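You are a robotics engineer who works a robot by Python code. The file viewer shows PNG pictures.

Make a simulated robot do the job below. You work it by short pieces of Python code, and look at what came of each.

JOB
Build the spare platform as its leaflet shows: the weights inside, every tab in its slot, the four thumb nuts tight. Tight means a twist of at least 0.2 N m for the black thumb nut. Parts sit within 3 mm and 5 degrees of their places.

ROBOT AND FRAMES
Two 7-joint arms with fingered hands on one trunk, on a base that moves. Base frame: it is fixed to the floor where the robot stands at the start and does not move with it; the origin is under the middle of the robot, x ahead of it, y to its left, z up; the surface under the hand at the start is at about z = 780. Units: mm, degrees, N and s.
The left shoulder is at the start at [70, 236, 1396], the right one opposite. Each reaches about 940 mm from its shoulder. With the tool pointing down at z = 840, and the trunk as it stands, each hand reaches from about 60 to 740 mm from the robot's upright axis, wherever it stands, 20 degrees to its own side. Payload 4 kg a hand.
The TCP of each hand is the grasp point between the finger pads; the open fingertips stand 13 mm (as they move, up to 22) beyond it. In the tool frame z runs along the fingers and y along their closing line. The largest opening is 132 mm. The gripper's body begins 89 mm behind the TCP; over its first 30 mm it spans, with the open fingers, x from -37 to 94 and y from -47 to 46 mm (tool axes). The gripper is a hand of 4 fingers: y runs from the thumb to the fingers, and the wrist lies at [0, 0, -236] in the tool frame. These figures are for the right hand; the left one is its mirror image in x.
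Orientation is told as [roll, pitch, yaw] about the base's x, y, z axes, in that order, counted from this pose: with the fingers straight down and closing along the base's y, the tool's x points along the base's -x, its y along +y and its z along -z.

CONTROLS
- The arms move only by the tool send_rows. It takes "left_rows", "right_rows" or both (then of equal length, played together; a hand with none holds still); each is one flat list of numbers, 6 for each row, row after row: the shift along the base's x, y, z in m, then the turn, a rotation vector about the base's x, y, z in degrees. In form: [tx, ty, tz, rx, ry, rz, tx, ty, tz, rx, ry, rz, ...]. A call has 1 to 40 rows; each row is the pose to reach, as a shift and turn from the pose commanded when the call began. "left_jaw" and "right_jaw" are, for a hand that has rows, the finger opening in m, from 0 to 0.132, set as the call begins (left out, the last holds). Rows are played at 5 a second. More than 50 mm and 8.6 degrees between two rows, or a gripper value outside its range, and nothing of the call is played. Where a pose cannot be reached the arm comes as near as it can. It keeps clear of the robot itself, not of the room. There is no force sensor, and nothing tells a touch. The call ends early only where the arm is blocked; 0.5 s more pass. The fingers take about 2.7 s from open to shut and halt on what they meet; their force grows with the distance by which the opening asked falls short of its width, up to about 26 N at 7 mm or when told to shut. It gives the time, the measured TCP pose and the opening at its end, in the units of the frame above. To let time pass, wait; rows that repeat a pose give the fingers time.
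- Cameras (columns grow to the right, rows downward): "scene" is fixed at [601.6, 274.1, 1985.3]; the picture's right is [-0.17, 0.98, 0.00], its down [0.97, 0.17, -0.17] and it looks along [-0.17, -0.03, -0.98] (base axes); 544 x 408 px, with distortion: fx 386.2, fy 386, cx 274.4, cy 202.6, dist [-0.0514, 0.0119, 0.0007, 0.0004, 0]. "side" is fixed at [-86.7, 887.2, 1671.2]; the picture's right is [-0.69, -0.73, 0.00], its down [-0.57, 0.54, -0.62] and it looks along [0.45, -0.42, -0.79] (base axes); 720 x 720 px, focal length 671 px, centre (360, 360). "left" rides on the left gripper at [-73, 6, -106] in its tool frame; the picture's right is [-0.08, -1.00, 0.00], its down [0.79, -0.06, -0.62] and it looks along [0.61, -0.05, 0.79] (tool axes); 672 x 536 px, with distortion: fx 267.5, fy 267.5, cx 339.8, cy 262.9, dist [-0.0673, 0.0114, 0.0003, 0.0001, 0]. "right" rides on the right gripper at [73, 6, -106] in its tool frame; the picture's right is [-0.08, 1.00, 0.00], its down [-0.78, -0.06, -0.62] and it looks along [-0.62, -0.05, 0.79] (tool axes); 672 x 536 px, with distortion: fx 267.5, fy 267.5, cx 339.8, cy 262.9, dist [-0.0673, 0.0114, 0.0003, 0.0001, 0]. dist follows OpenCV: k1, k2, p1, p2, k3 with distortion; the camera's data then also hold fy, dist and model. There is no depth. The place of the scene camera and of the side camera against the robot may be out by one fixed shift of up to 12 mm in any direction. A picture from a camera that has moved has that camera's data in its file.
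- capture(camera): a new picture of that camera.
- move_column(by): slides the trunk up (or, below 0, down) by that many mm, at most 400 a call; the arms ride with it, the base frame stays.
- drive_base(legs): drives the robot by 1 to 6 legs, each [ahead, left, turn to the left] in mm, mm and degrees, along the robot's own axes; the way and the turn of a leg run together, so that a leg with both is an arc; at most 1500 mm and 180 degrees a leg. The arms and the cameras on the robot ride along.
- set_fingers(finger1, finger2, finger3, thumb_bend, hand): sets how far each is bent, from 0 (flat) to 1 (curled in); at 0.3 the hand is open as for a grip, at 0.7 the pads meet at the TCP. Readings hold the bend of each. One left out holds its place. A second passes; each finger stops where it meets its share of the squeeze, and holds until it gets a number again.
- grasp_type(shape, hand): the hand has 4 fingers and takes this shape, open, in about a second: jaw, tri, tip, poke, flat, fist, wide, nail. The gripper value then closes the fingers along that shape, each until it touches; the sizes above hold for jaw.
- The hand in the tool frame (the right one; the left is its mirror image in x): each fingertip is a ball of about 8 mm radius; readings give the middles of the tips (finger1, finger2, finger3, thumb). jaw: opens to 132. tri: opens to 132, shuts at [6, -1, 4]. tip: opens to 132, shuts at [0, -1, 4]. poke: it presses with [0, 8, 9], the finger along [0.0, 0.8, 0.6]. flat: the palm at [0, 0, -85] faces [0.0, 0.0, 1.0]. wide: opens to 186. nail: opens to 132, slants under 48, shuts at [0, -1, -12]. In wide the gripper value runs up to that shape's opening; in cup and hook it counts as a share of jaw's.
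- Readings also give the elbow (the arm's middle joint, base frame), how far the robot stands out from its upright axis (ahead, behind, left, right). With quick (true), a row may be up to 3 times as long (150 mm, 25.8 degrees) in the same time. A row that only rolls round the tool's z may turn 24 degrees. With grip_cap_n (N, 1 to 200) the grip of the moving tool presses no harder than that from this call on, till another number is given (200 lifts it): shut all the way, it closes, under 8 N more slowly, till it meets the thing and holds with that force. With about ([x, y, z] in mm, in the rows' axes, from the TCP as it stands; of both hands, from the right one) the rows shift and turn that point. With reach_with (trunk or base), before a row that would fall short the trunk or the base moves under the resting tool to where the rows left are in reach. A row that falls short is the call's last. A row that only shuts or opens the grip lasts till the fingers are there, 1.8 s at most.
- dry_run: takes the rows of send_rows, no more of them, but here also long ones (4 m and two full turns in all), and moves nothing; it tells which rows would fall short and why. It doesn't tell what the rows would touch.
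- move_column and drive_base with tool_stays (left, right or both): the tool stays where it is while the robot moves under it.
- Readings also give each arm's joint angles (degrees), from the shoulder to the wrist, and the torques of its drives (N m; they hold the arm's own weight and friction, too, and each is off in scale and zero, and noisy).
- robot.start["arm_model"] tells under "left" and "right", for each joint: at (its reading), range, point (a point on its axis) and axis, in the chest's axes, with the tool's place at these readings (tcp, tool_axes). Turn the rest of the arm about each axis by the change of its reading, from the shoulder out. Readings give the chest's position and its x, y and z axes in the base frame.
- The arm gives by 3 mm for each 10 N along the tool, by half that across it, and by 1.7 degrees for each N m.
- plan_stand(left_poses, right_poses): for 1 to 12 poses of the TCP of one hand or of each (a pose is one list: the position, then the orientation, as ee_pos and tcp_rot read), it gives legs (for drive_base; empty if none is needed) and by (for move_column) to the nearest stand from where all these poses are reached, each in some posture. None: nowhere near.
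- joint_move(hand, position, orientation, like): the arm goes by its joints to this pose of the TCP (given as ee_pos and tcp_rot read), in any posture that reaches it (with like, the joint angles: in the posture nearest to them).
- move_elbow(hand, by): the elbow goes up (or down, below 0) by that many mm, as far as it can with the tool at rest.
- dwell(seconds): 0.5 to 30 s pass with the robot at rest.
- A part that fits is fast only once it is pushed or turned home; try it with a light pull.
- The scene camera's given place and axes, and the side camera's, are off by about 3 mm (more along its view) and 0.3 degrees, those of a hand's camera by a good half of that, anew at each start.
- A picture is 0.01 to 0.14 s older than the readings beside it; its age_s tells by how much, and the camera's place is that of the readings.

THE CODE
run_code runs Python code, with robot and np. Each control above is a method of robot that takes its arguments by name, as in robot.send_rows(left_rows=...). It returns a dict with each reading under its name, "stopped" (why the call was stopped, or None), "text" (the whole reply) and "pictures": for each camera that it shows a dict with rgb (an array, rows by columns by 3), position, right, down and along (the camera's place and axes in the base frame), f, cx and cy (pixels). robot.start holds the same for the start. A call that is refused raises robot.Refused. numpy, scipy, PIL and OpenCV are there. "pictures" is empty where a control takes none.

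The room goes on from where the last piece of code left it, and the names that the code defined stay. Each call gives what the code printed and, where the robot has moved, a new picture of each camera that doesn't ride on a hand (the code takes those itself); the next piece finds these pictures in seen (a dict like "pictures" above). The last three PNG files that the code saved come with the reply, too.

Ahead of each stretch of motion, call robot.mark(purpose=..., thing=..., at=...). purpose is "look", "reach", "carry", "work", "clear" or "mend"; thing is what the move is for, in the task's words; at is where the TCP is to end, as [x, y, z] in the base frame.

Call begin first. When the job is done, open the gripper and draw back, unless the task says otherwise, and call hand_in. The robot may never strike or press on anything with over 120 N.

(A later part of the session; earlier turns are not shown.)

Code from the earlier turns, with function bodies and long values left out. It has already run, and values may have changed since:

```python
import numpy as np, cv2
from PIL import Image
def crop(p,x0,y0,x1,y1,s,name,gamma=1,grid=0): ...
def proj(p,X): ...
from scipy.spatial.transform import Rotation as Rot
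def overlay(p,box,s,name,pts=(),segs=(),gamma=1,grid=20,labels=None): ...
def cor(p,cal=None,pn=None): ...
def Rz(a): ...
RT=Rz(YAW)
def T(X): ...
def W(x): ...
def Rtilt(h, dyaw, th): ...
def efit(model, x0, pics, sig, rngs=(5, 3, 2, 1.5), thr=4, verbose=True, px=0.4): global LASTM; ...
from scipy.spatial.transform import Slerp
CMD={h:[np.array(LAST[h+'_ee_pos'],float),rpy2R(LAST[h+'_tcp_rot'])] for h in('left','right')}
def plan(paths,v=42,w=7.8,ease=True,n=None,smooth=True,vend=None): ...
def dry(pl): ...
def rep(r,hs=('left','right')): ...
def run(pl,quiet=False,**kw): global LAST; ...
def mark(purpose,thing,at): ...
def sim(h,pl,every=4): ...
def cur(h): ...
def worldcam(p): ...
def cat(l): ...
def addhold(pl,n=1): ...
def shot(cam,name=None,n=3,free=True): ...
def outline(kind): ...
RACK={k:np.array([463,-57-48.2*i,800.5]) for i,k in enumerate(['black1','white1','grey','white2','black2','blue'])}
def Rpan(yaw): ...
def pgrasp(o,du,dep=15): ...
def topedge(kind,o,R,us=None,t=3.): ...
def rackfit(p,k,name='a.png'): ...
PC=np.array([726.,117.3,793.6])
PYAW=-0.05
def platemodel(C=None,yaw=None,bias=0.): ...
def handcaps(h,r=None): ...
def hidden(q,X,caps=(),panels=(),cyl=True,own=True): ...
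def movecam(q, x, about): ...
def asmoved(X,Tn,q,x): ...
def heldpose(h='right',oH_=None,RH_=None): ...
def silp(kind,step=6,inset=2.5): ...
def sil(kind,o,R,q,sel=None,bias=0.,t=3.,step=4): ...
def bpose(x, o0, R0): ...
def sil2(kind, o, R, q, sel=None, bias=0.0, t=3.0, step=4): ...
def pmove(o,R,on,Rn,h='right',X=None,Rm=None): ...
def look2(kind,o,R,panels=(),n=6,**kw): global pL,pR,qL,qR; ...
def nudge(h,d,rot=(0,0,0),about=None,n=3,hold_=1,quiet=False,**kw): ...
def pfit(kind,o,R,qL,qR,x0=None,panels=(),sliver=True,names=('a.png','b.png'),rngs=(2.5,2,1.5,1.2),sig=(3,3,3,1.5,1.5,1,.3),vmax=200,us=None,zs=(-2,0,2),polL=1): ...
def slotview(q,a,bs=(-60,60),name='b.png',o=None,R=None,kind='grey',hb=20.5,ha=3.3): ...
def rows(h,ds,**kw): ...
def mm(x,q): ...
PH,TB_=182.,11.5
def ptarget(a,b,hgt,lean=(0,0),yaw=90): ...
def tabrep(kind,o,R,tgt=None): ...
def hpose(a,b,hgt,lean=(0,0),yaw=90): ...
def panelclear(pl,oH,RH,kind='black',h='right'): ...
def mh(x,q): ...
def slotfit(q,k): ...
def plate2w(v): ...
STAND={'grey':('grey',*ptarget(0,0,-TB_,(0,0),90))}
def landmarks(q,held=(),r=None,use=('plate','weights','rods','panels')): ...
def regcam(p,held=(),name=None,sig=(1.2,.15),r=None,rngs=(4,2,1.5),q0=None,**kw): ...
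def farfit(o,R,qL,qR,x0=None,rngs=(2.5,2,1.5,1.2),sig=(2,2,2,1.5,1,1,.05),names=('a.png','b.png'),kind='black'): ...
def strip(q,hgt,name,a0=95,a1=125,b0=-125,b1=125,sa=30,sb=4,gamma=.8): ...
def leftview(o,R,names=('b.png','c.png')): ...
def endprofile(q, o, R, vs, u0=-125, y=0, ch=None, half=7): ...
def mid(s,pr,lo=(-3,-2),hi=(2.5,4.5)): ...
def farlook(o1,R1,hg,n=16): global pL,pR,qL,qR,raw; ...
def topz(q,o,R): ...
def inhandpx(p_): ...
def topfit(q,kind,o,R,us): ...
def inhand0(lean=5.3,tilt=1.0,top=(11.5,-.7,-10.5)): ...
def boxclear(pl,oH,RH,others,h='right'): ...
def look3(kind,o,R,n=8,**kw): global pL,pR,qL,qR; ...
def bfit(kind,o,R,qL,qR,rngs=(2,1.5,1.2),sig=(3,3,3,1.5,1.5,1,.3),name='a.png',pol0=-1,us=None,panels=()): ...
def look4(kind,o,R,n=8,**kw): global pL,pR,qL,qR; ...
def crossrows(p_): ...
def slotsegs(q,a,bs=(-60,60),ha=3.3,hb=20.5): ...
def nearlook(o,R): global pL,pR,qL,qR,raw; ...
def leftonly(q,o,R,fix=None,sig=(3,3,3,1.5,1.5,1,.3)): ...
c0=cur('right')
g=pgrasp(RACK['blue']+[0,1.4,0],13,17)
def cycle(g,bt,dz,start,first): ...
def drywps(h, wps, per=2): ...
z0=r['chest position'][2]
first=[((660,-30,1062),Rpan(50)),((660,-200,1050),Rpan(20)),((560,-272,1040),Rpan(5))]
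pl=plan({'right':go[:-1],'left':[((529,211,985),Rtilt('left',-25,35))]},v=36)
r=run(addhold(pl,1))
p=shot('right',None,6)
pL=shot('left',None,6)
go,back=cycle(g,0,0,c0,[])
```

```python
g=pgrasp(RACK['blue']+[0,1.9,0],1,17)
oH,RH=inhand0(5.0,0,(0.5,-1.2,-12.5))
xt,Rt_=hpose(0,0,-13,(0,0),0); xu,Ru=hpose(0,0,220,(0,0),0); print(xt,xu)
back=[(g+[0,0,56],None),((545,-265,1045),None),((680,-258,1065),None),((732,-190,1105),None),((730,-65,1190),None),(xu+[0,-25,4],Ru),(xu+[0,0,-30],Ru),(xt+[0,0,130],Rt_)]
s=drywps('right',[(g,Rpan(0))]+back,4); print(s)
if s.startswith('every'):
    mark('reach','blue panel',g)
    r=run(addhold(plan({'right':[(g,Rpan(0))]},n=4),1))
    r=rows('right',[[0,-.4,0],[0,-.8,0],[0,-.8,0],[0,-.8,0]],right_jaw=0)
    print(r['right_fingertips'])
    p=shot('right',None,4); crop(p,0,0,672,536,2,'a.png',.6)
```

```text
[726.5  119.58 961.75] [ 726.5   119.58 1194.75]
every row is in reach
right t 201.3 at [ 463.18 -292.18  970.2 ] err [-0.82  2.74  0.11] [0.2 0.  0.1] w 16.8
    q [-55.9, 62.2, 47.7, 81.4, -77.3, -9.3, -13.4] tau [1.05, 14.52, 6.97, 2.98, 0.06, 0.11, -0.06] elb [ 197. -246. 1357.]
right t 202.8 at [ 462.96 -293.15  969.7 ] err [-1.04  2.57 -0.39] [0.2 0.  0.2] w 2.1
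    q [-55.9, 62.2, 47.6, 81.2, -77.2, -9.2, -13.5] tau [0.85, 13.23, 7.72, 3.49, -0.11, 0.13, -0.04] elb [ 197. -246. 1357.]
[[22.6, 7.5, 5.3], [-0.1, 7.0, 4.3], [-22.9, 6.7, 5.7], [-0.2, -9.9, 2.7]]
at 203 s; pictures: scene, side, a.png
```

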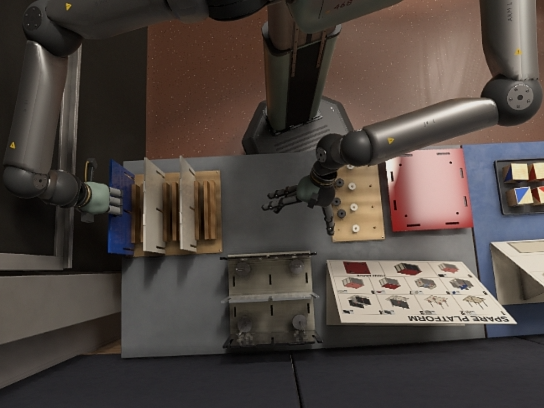

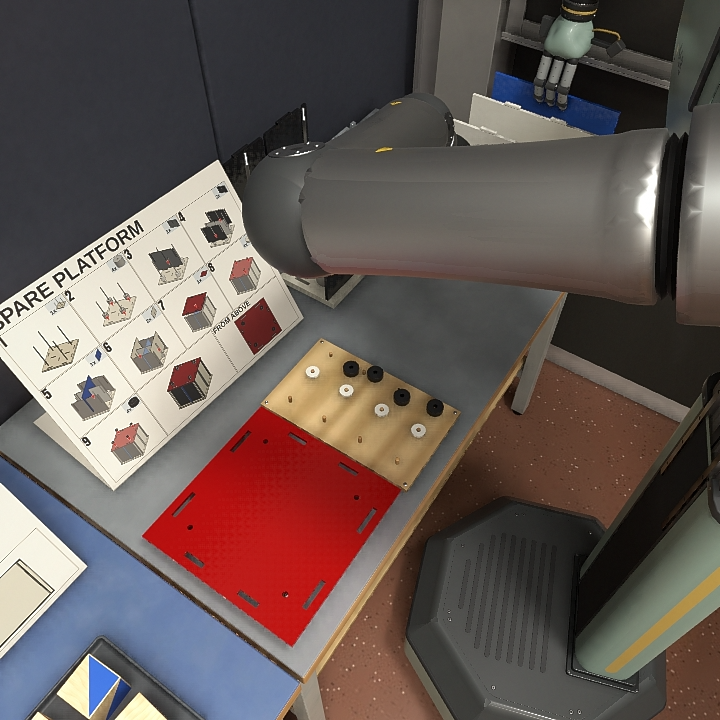

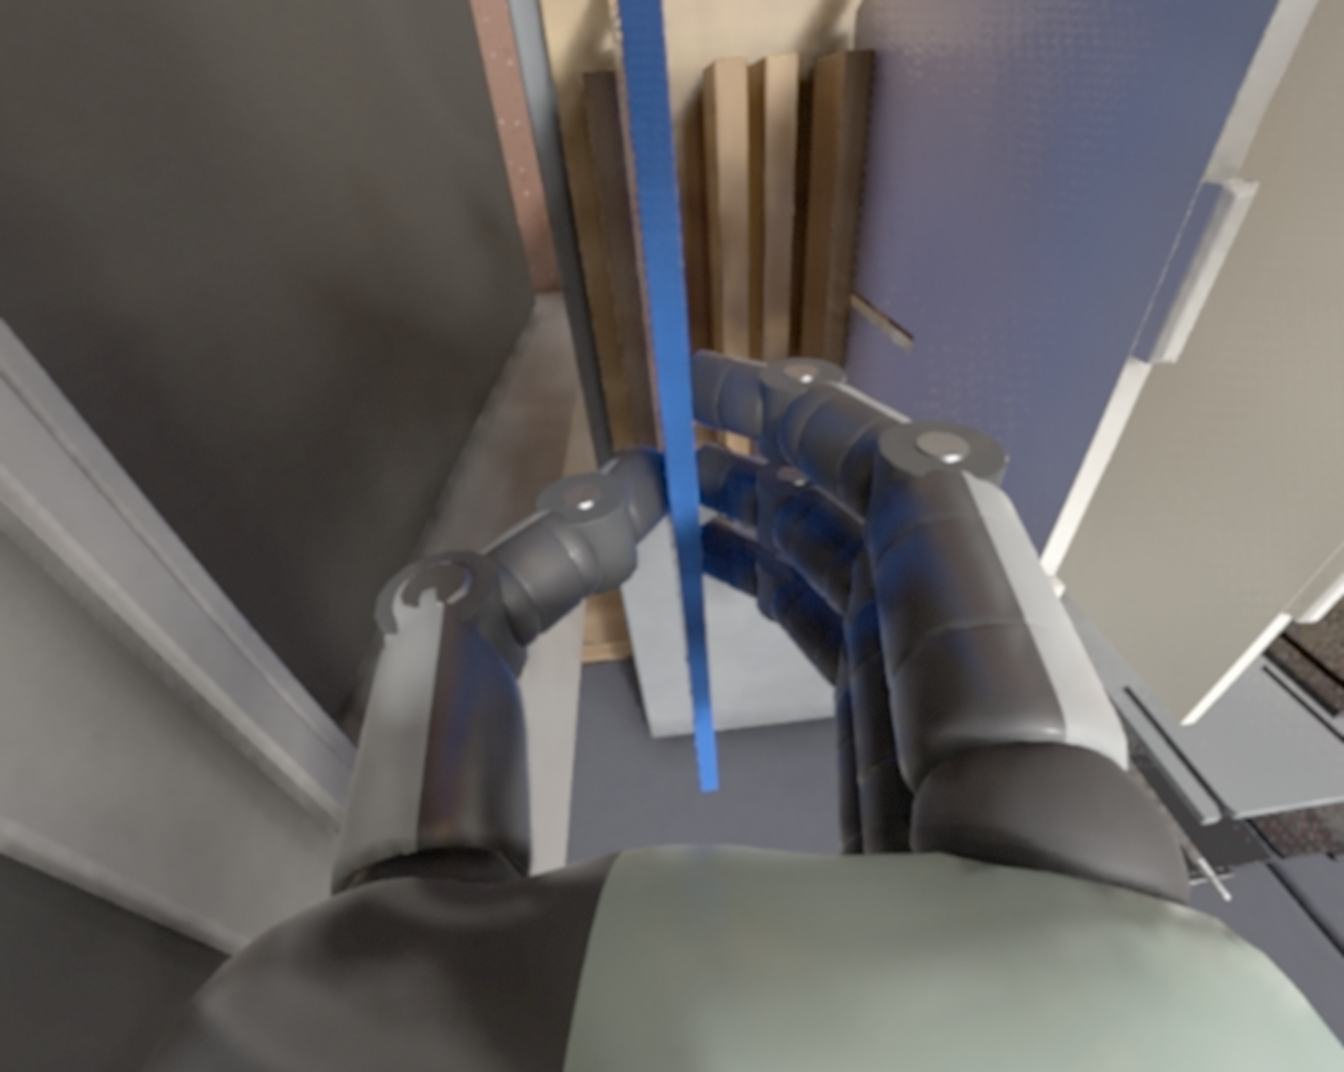

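```python
c0=cur('right')
def withtail(pl,tail,h='right'):
    X,Rm=pl[h]; return {h:(np.vstack([X]+[W(x)[None] for x,R in tail]),np.concatenate([Rm]+[R[None] for x,R in tail]))}
def drys(pl,h='right'):
    s=dry(pl).split('\n')[0]; import re; m_=re.search(r'row (\d+)',s)
    return s[:120]+(f'  first at {np.round(T(pl[h][0][int(m_.group(1))-1]))}' if m_ and not s.startswith('every') else '')
xh,Rh=hpose(0,0,188,(0,0),0); print(xh)
var={'A':[((545,-265,1045),None),((680,-258,1065),None),((732,-190,1105),None),((730,-65,1190),None)],
     'B':[((560,-265,1030),None),((720,-255,1020),None),((750,-170,1020),None),((745,-90,1100),None),((735,-50,1190),None)],
     'C':[((560,-265,1030),None),((735,-255,1000),None),((750,-150,985),None),((750,-70,1000),None),((740,-50,1190),None)]}
for k,mid_ in var.items():
    wps=[(c0+[0,0,25],None),(c0+[0,0,56],None)]+mid_+[(xu+[0,-25,4],Ru),(xu+[0,0,-12],Ru),(xh,Rh)]
    pl=plan({'right':wps},v=30 if k=='A' else 34); print(k,len(pl['right'][0]),drys(withtail(pl,[(xt+[0,0,130],Rt_)])),'| full:',drys(withtail(pl,[(xt+[0,0,130],Rt_),(xt,Rt_)])))
    if k=='A': panelclear(pl,oH,RH); boxclear(pl,oH,RH,[(W(RACK[k]),RT) for k in('white1','white2')]+[(o,R) for k,o,R in STAND.values()])
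```

```text
[ 726.5   119.58 1162.75]
A 27 every row is in reach | full: right hand would fall short: row 29 (row 29: joint 1, 2 at its end (1 is at the shoulder); short by 73.0 mm and 0.0 degr  first at [727. 120. 962.]
rod gap, max a, max b, min b, min z [(334, 588, -298, -301, 800), (335, 588, -298, -301, 823), (332, 593, -295, -299, 850), (317, 619, -284, -287, 857), (306, 647, -273, -277, 861), (299, 675, -266, -270, 865), (297, 705, -265, -268, 869), (298, 734, -265, -269, 872), (299, 763, -266, -270, 876), (297, 793, -264, -267, 880), (284, 817, -251, -255, 890), (264, 836, -231, -235, 901), (242, 850, -209, -212, 914), (218, 858, -184, -188, 929), (195, 860, -161, -165, 947), (173, 860, -139, -143, 967), (151, 858, -116, -120, 986), (126, 856, -91, -95, 1002), (98, 854, -63, -66, 1009), (69, 854, -34, -36, 1012), (40, 853, -4, -6, 1014), (17, 852, 25, 24, 1016), (20, 852, 55, 54, 1017), (45, 851, 85, 84, 1018), (69, 851, 112, 112, 1009), (74, 851, 117, 117, 991), (74, 851, 117, 117, 982)]
panel gaps [90, 91, 89, 77, 67, 60, 59, 59, 60, 58, 46, 26, 11, 20, 37, 37, 20, 20, 42, 39, 30, 32, 33, 34, 25, 8, -1]
B 27 right hand would fall short: row 10, 11, 12, 13, 14 (row 10: joint 1 at its end (1 is at the shoulder); short by 16.0 mm  first at [ 703. -264. 1021.] | full: right hand would fall short: row 10, 11, 12, 13, 14, 29 (row 10: joint 1 at its end (1 is at the shoulder); short by 16.  first at [ 703. -264. 1021.]
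C 30 right hand would fall short: row 10, 11, 12, 13, 14, 15, 16, 17 (row 10: joint 1 at its end (1 is at the shoulder); shor  first at [ 700. -267. 1012.] | full: right hand would fall short: row 10, 11, 12, 13, 14, 15, 16, 17, 32 (row 10: joint 1 at its end (1 is at the shoulder);   first at [ 700. -267. 1012.]
at 203 s; pictures: scene, side
```

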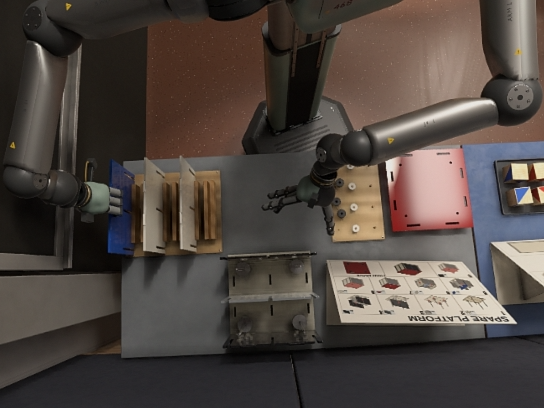

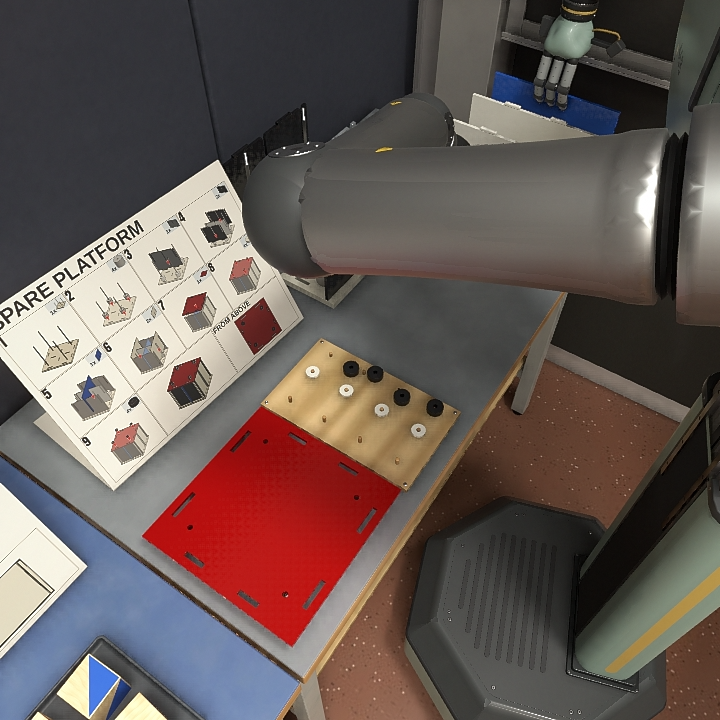

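```python
mark('carry','blue panel',xt)
r=rows('right',[[0,0,3],[0,0,9],[0,0,18],[0,0,30],[0,0,43],[0,0,56]])
p=shot('right',None,4); inhandpx(p)
wps=[((505,-280,1040),None),((560,-266,1050),None),((692,-262,1070),None),((742,-205,1108),None),((736,-70,1193),None),(xu+[0,-25,6],Ru),(xu+[0,0,-12],Ru),(xh,Rh)]
pl=addhold(plan({'right':wps},v=27),1); s=drys(withtail(pl,[(xt+[0,0,130],Rt_)])); print(len(pl['right'][0]),s); panelclear(pl,oH,RH); boxclear(pl,oH,RH,[(W(RACK[k]),RT) for k in('white1','white2')])
if s.startswith('every') and r['right_gripper_width']>0.5:
    r=run(pl)
    pL=shot('left',None,8); pR=shot('right',None,6); inhandpx(pR); crop(pL,0,0,672,536,2,'a.png',.6); crop(pR,0,0,672,536,2,'b.png',.6)
```

```text
right t 204.7 at [ 462.27 -293.   1026.9 ] err [-1.73  2.72  0.81] [0.2 0.  0.2] w 1.9
    q [-64.0, 62.6, 60.8, 86.8, -84.1, -7.3, -9.5] tau [1.17, 12.19, 8.33, 3.21, -0.01, 0.18, 0.01] elb [ 187. -252. 1380.]
R_117 [ 462.7 -292.6 1026.7] top right [333.98, 332.18, 338.89] top left [311.86, 316.83, 320.01, 344.8] sliver [309.66, 319.81]
30 every row is in reach
rod gap, max a, max b, min b, min z [(330, 597, -294, -297, 848), (321, 615, -287, -290, 855), (312, 639, -279, -283, 861), (305, 663, -272, -276, 865), (300, 688, -268, -271, 870), (299, 714, -267, -270, 873), (300, 740, -267, -271, 876), (302, 766, -269, -272, 879), (302, 791, -269, -272, 883), (297, 816, -264, -268, 889), (284, 836, -251, -255, 898), (267, 852, -234, -238, 910), (248, 864, -215, -218, 922), (227, 869, -194, -197, 936), (207, 870, -173, -177, 952), (187, 869, -153, -157, 969), (167, 867, -133, -136, 984), (146, 864, -111, -115, 999), (123, 862, -87, -91, 1009), (98, 860, -62, -65, 1013), (72, 858, -36, -39, 1015), (47, 857, -10, -13, 1016), (25, 855, 16, 14, 1018), (17, 853, 41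, 40, 1019), (30, 852, 67, 67, 1019), (53, 851, 93, 93, 1020), (72, 851, 115, 115, 1007), (74, 851, 117, 117, 990), (74, 851, 117, 117, 982), (74, 851, 117, 117, 982)]
panel gaps [87, 81, 73, 66, 62, 61, 61, 63, 63, 58, 45, 32, 26, 28, 36, 49, 37, 26, 30, 47, 69, 93, 118, 144, 169, 195, 216, 217, 217, 217]
right t 211.0 at [ 727.53  123.9  1163.2 ] err [1.03 4.31 0.45] [ 0.1   0.1  -0.05] w 1.4
    q [-55.2, 137.4, 34.0, 87.8, -55.0, 28.3, 61.1] tau [20.65, 7.48, 6.95, -3.38, 0.33, 0.15, -0.02] elb [ 486.  -45. 1581.]
R_119 [ 727.6  124.1 1162.9] top right [329.04, 338.19, 339.72] top left [307.84, 319.37, 322.97, 342.65] sliver [311.52, 317.53]
at 211 s; pictures: scene, side, a.png, b.png
```

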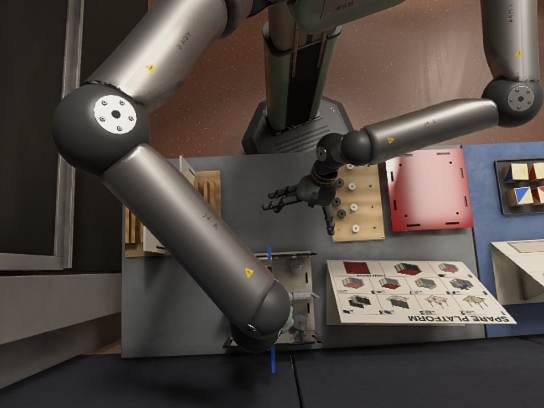

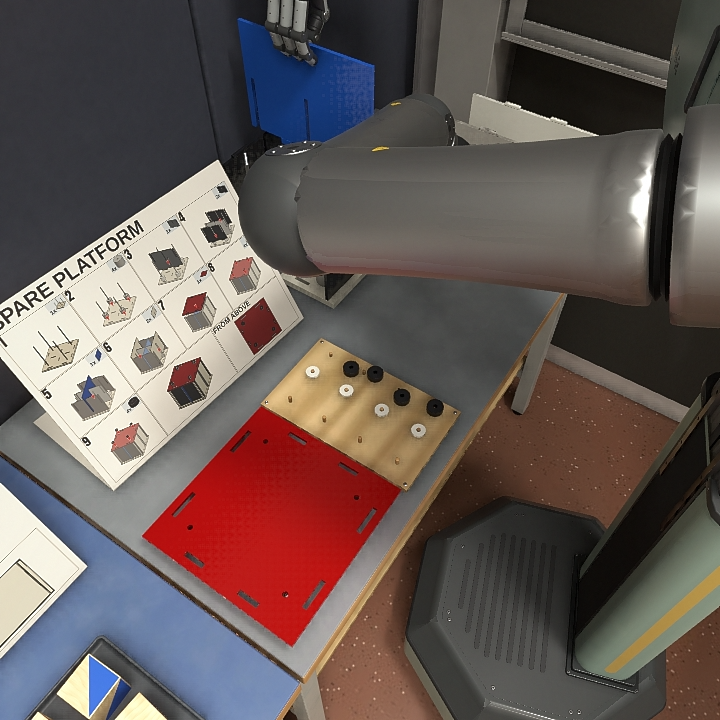

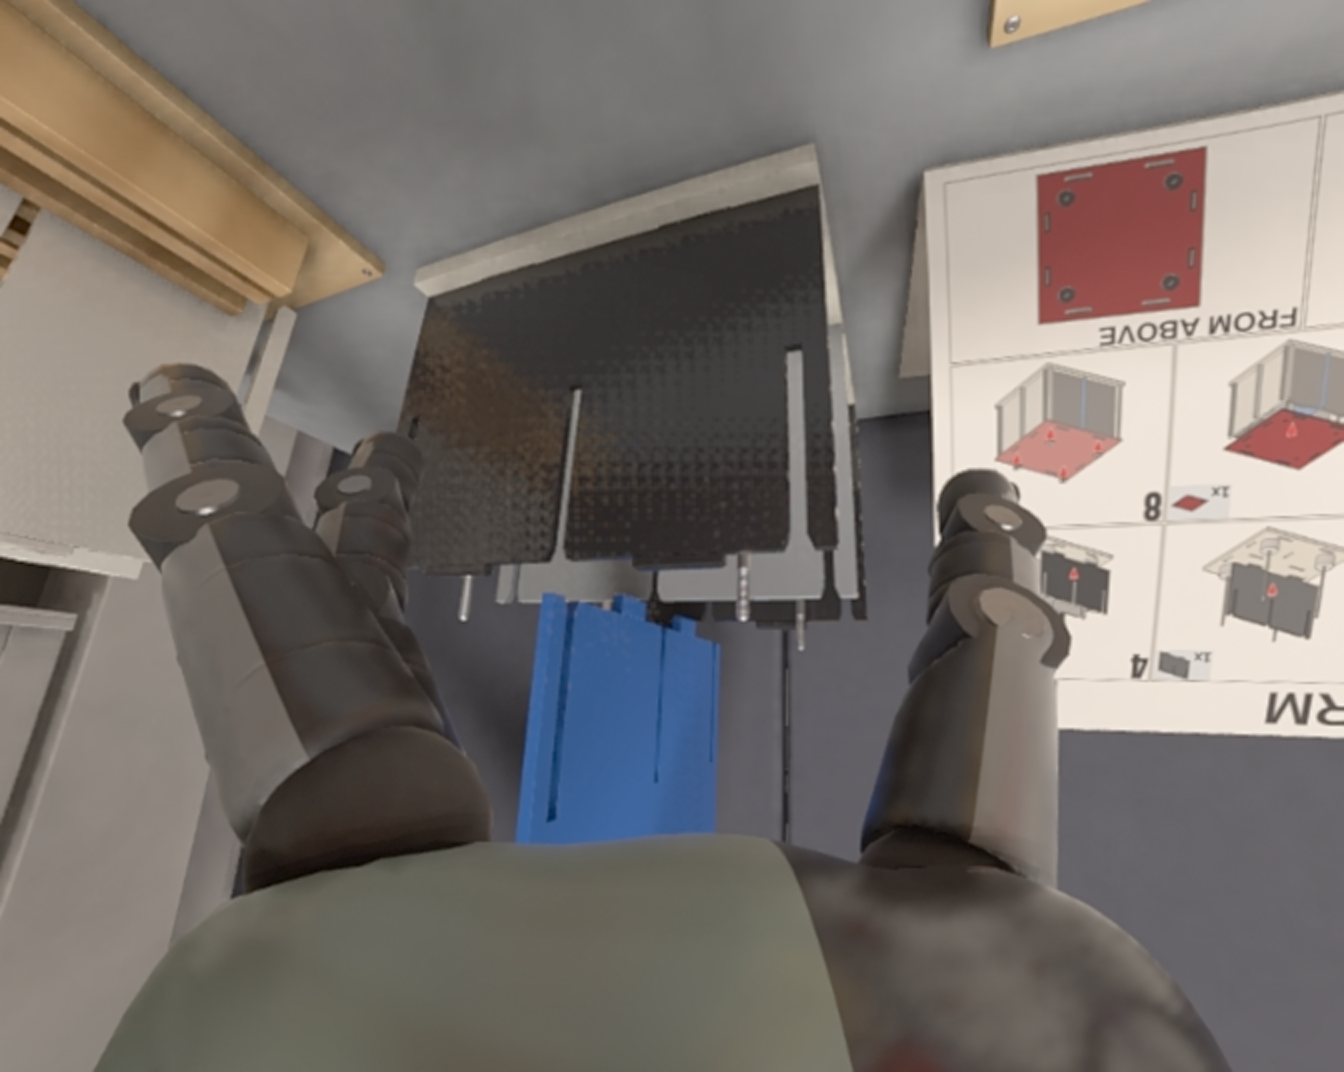

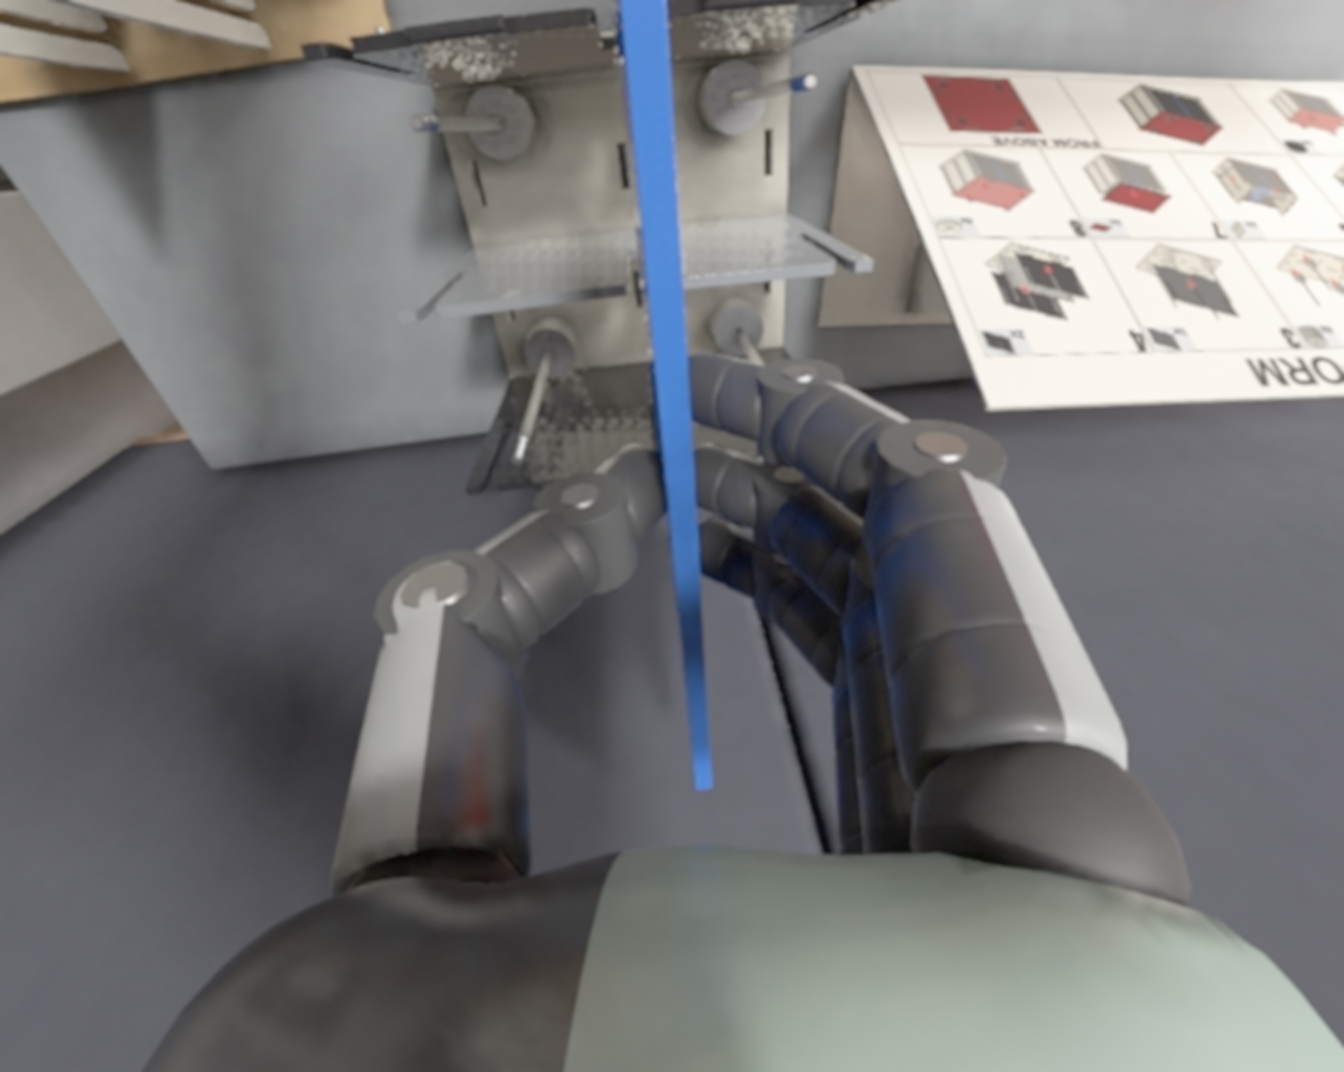

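```python
def hiddenx(q,X,panels,margin=1.5):
    # hidden by the exact outlines of the given panels
    hid=np.zeros(len(X),bool); from matplotlib.path import Path
    for kind,o,R in panels:
        c=(q['position']-o)@R; e=(X-q['position'])@R; poly=Path(outline(kind))
        for y in(-3,3):
            t=(y-c[1])/e[:,1]; h=(c+e*t[:,None])[:,[0,2]]; inside=np.zeros(len(X),bool)
            for d in([0,0],[margin,0],[-margin,0],[0,margin],[0,-margin]): inside|=poly.contains_points(h+d)
            hid|=inside&(t>0)&(t<1-1e-3)
    return hid
try: import matplotlib
except Exception as e:
    print('no mpl')
    def hiddenx(q,X,panels,margin=1.5):
        hid=np.zeros(len(X),bool)
        for kind,o,R in panels:
            c=(q['position']-o)@R; e=(X-q['position'])@R; poly=outline(kind).astype(np.float32).reshape(-1,1,2)
            for y in(-3,3):
                t=(y-c[1])/e[:,1]; h=(c+e*t[:,None])[:,[0,2]]
                inside=np.array([cv2.pointPolygonTest(poly,(float(a),float(b)),True)>-margin for a,b in np.nan_to_num(np.clip(h,-1e4,1e4))])
                hid|=inside&(t>0)&(t<1-1e-3)
        return hid
def vissil(q,kind,o,R,others,step=6,r=None):
    X,Tn=sil(kind,o,R,q,step=step); P,D,N=silp(kind,step)
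    # its own thickness hides a slot's back edge where the view is too slanted
    c=(q['position']-o)@R; slant=np.abs((c[0]-P[:,0])/c[1])*6; inslot=(np.abs(D[:,1])>.9)&(np.abs(P[:,0])<120)&(P[:,1]>1)&(P[:,1]<181)
    return ~hidden(q,X,handcaps('left',r)+handcaps('right',r),own=q['cam'] in('left','right'))&~hiddenx(q,X,others)&(X[:,2]>PC[2]+1)&~(inslot&(slant>4.5))
def regcam2(p,held=(),name=None,sig=(1.5,.2),rngs=(5,3,2,1.5),q0=None,use=('plate','weights','rods'),r=None):
    q=q0 if q0 is not None else worldcam(p) if p['cam'] in('left','right') else cor(p)
    lm=landmarks(q,[(o,R) for k,o,R in held],r,use); S=list(STAND.values())
    sels=[vissil(q,*s,[t for t in S if t is not s]+list(held),r=r) for s in S]
    def m(x,p_): return asmoved(*cat([lm(x[6:9])]+[sil(*s,q,sel,x[9] if s[0]=='black' else x[10],step=6) for s,sel in zip(S,sels)]),q,x)
    x=efit(m,np.r_[np.zeros(6),.25,0,0,-.3,0],[q],[sig[0]]*3+[sig[1]]*3+[.15,.2,.2,.2,.2],rngs=rngs,thr=2.5)
    q2=movecam(q,x,None)
    if name:
        uv=proj(q,m(x,q)[0]); H,Wd=q['rgb'].shape[:2]; uv=uv[(uv>0).all(1)&(uv<[Wd,H]).all(1)]; lo=np.clip(uv.min(0)-15,0,None).astype(int); hi=np.minimum(uv.max(0)+15,[Wd,H]).astype(int)
        overlay(p,(*lo,*hi),int(min(6,1400/(hi-lo).max())),name,pts=uv,gamma=.6)
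    return q2
def xfit(kind,o,R,qs,rngs=(5,3,2,1.5),sig=(3,3,3,1.5,1.5,1,.3),names=()):
    S=list(STAND.values()); sels={id(q):vissil(q,kind,o,R,S,4) for q in qs if q['cam']!='right'}
    us=np.r_[np.linspace(-68,-35,10),np.linspace(35,120,14)]
    def m(x,q):
        o_,R_=bpose(x,o,R)
        return topedge(kind,o_,R_,us,t=2.95) if q['cam']=='right' else sil(kind,o_,R_,q,sels[id(q)],x[6])
    x=efit(m,np.zeros(7),qs,sig,rngs=rngs,thr=2); o2,R2=bpose(x,o,R)
    for q,name in zip(qs,names):
        uv=proj(q,m(x,q)[0]); H,Wd=q['rgb'].shape[:2]; lo=np.clip(uv.min(0)-25,0,None).astype(int); hi=np.minimum(uv.max(0)+20,[Wd,H]).astype(int)
        overlay(q,(*lo,*hi),int(min(8,1400/(hi-lo).max())),name,pts=uv,gamma=.6)
    slotrep(o2,R2); return o2,R2
def slotrep(o,R):
    Rp_=RT@Rz(PYAW)
    for u in(-110,0,110): print(' slot',u,np.round((o+R@[u,0,0]-W(PC))@Rp_,2))
    v=R[:,2]@Rp_; uu=R[:,0]@Rp_; print(' up lean (a,b) deg',np.round(np.degrees(v[:2]),2),'yaw',round(np.degrees(np.arctan2(uu[1],uu[0])),2))
o,R=heldpose(); o=o+W([1,4.3,0]); slotrep(o,R)
qL=regcam2(pL,[('blue',o,R)],'b.png'); qR=regcam(pR,[(o,R)],'c.png',use=('plate','weights','rods'))
o2,R2=xfit('blue',o,R,[qL,qR],names=('a.png',))
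```

```text
no mpl
 slot -110 [-109.     4.3  199.5]
 slot 0 [  1.    4.3 199.5]
 slot 110 [111.    4.3 199.5]
 up lean (a,b) deg [-0. -0.] yaw 0.0
fit [-1.78  0.42  0.16 -0.08 -0.07  0.14  0.31  0.   -0.01 -0.45  0.05] +- [0.21 0.15 0.27 0.04 0.06 0.03 0.13 0.2  0.19 0.05 0.08] n [295] med px 0.14
fit [-0.95 -0.03  1.17 -0.01 -0.14 -0.17  0.58  0.02 -0.02] +- [0.53 0.62 0.5  0.07 0.07 0.05 0.12 0.11 0.09] n [183] med px 0.15
fit [ 2.33 -1.1  -0.84 -0.56  0.02 -0.63 -0.08] +- [0.81 0.49 0.25 0.15 0.08 0.05 0.27] n [109, 33] med px 0.17
 slot -110 [-106.67    4.41  198.7 ]
 slot 0 [  3.33   3.2  198.66]
 slot 110 [113.32   2.   198.62]
 up lean (a,b) deg [0.03 0.56] yaw -0.63
at 211 s; pictures: b.png, c.png, a.png
```

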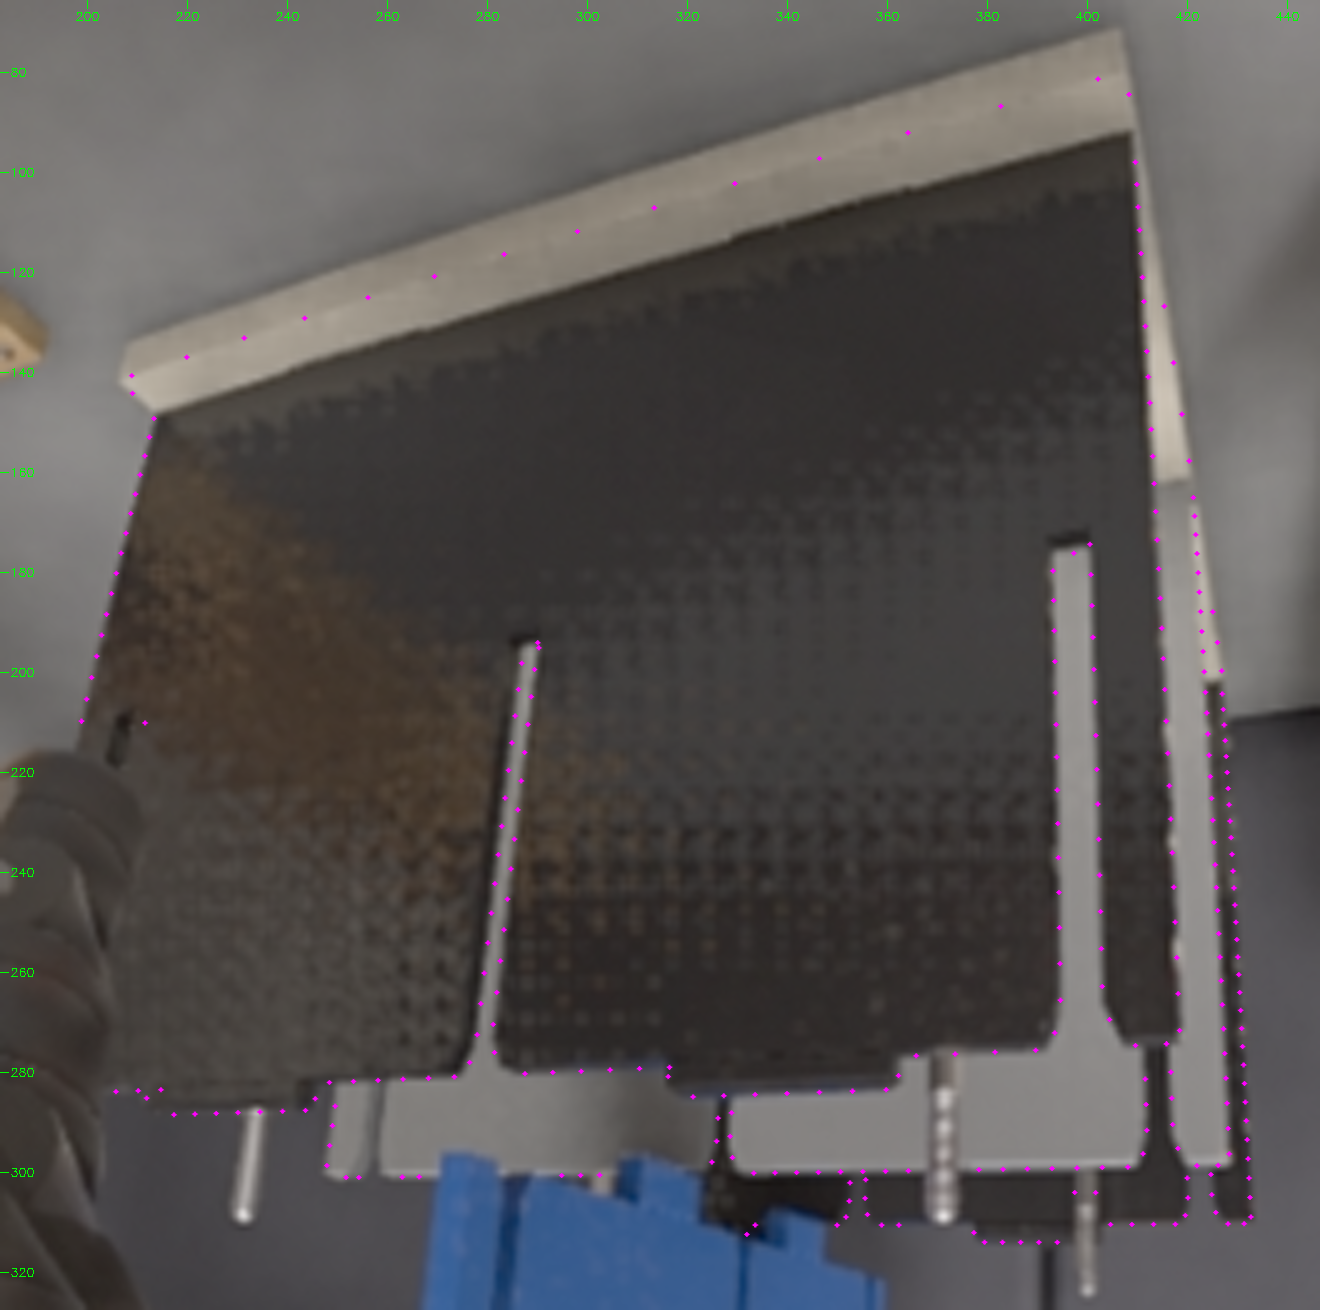

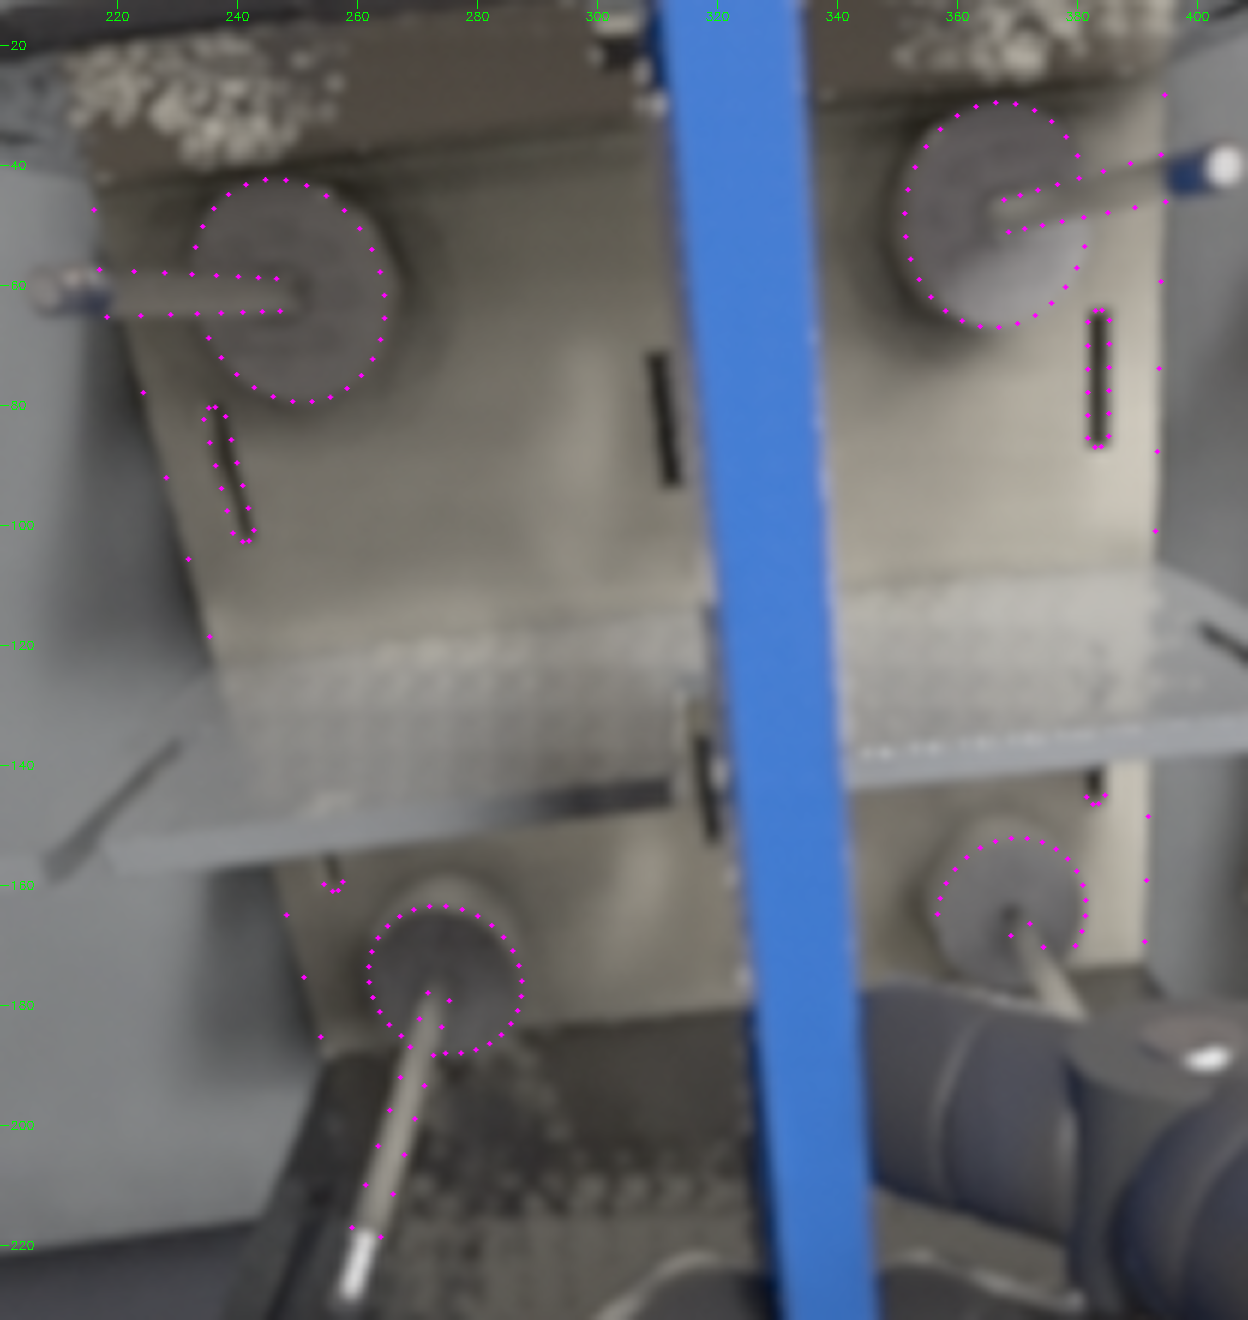

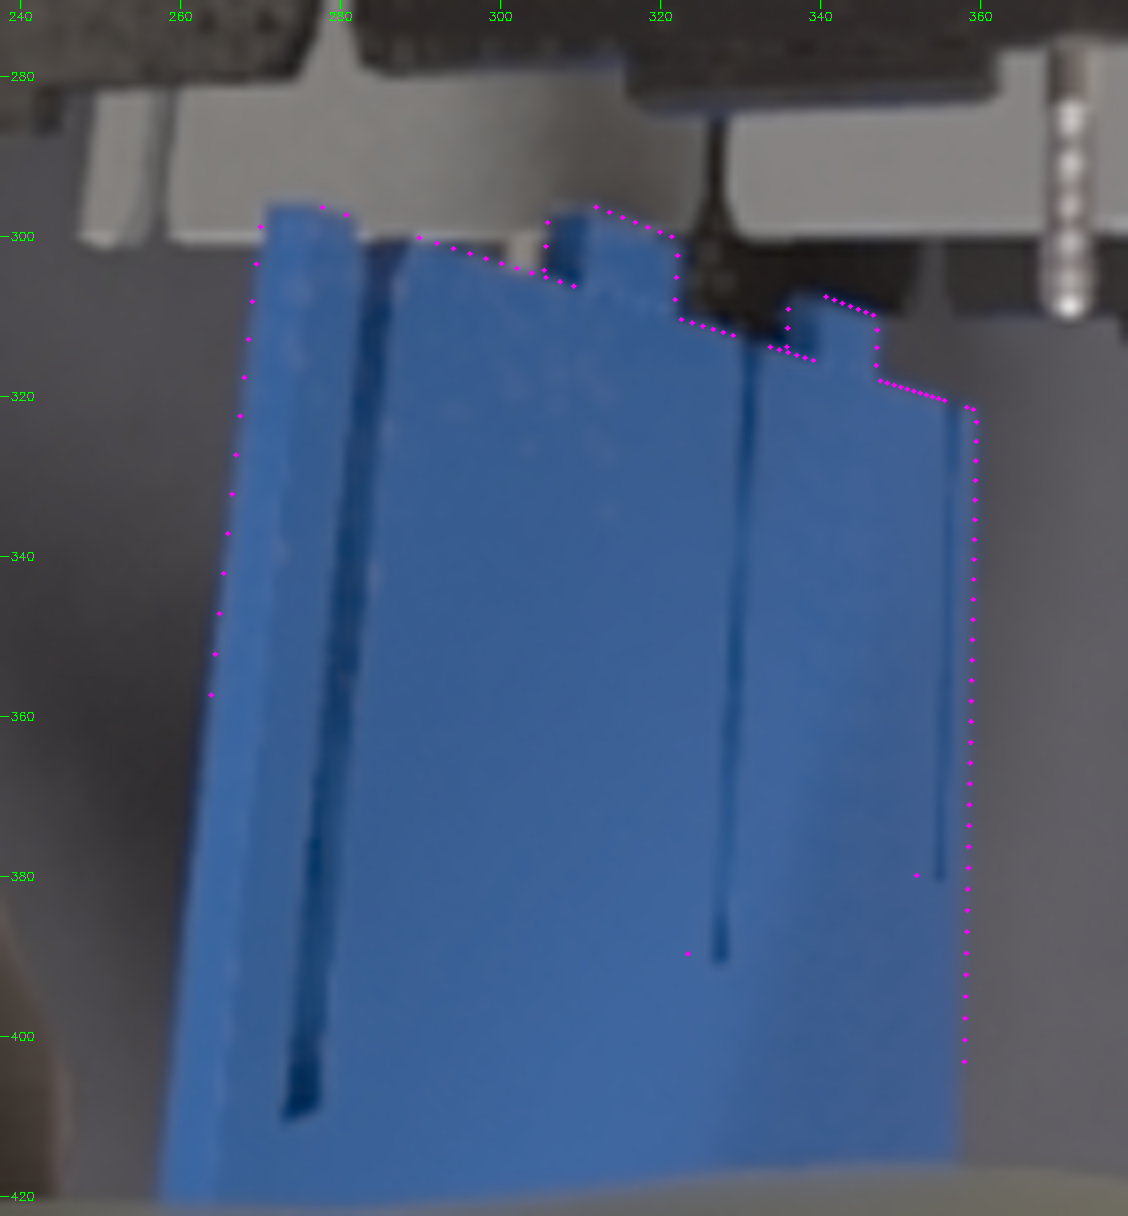

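```python
pS=shot('side',None,6); qS=cor(pS)
def xfit(kind,o,R,qs,rngs=(5,3,2,1.5),sig=(3,3,3,1.5,1.5,1,.3),names=(),sidebox=None,slots=True):
    S=list(STAND.values()); P,D,N=silp(kind,4); inslot=(np.abs(P[:,0])<120)&(P[:,1]>6)&(P[:,1]<100)
    sels={}
    for q in qs:
        if q['cam']=='right': continue
        s=vissil(q,kind,o,R,S,4)&~inslot; X,Tn=sil2(kind,o,R,q)
        s2=inslot&~hidden(q,X,handcaps('left')+handcaps('right'),own=q['cam']=='left')&~hiddenx(q,X,S)&slots
        c=(q['position']-o)@R; s2&=np.abs((c[0]-P[:,0])/c[1])<2.4
        if q['cam']=='side': s&=sidebox(proj(q,X)); s2&=sidebox(proj(q,X))
        sels[id(q)]=(s,s2)
    us=np.r_[np.linspace(-68,-35,10),np.linspace(35,120,14)]
    def m(x,q):
        o_,R_=bpose(x,o,R)
        if q['cam']=='right':
            X=o_+np.array([[125,y,182] for y in(-1.3,0,1.3)])@R_.T
            return cat([topedge(kind,o_,R_,us,t=2.95),(X,np.tile(R_[:,1],(3,1)))])
        s,s2=sels[id(q)]; return cat([sil(kind,o_,R_,q,s,x[6]),sil2(kind,o_,R_,q,s2,x[6])])
    x=efit(m,np.zeros(7),qs,sig,rngs=rngs,thr=2); o2,R2=bpose(x,o,R)
    for q,name in zip(qs,names):
        uv=proj(q,m(x,q)[0]); H,Wd=q['rgb'].shape[:2]; lo=np.clip(uv.min(0)-25,0,None).astype(int); hi=np.minimum(uv.max(0)+20,[Wd,H]).astype(int)
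        overlay(q,(*lo,*hi),int(min(8,1200/(hi-lo).max())),name,pts=uv,gamma=.6)
    slotrep(o2,R2); return o2,R2
o3,R3=xfit('blue',o2,R2,[qL,qR],rngs=(2,1.5,1.5),names=('a.png',))
sb=lambda uv:uv[:,1]<np.interp(uv[:,0],[230,280,320,380,450],[150,140,135,108,85])
xfit('blue',o3,R3,[qS,qR],rngs=(3,2,1.5),names=('b.png',),sidebox=sb);
def strip2(q,hgt,name,b0,b1,a0=-125,a1=125,sa=4,sb=30,gamma=.8):
    b,a=np.meshgrid(np.arange(b1,b0,-1/sb),np.arange(a1,a0,-1/sa))
    uv=proj(q,plate2w(np.c_[a.ravel(),b.ravel(),0*a.ravel()+hgt])).reshape(*a.shape,2).astype(np.float32)
    im=cv2.remap(q['rgb'].astype(np.float32),uv[...,0],uv[...,1],cv2.INTER_CUBIC); raw=im.copy()
    lo,hi=np.percentile(im[im.sum(2)>0],[1,99.5]); im=np.ascontiguousarray((255*np.clip((im-lo)/(hi-lo),0,1)**gamma).astype(np.uint8))
    for x in range(b0,b1):
        cv2.line(im,(int((b1-x)*sb),0),(int((b1-x)*sb),10),(0,255,0))
        if x%2==0: cv2.putText(im,str(x),(int((b1-x)*sb)-12,24),0,.4,(0,255,0))
    for y in range(a0+5,a1,20): cv2.putText(im,str(y),(2,int((a1-y)*sa)+4),0,.4,(0,255,0))
    Image.fromarray(im).save(name); return raw
strip2(qR,190,'c.png',-12,20);
```

```text
fit [-0.14  0.01  0.16  0.02 -0.12  0.01 -0.04] +- [0.52 0.33 0.17 0.1  0.09 0.05 0.11] n [194, 35] med px 0.16
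 slot -110 [-106.81    4.4   198.62]
 slot 0 [  3.19   3.22 198.81]
 slot 110 [113.18   2.04 199.01]
 up lean (a,b) deg [-0.1   0.55] yaw -0.62
fit [-3.2   2.47  0.94  0.57  0.33 -0.42 -0.18] +- [0.18 0.28 0.13 0.09 0.06 0.03 0.09] n [193, 48] med px 0.08
 slot -110 [-109.97    7.73  200.15]
 slot 0 [  0.01   5.74 199.73]
 slot 110 [109.99   3.74 199.3 ]
 up lean (a,b) deg [ 0.22 -0.02] yaw -1.04
at 211 s; pictures: a.png, b.png, c.png
```

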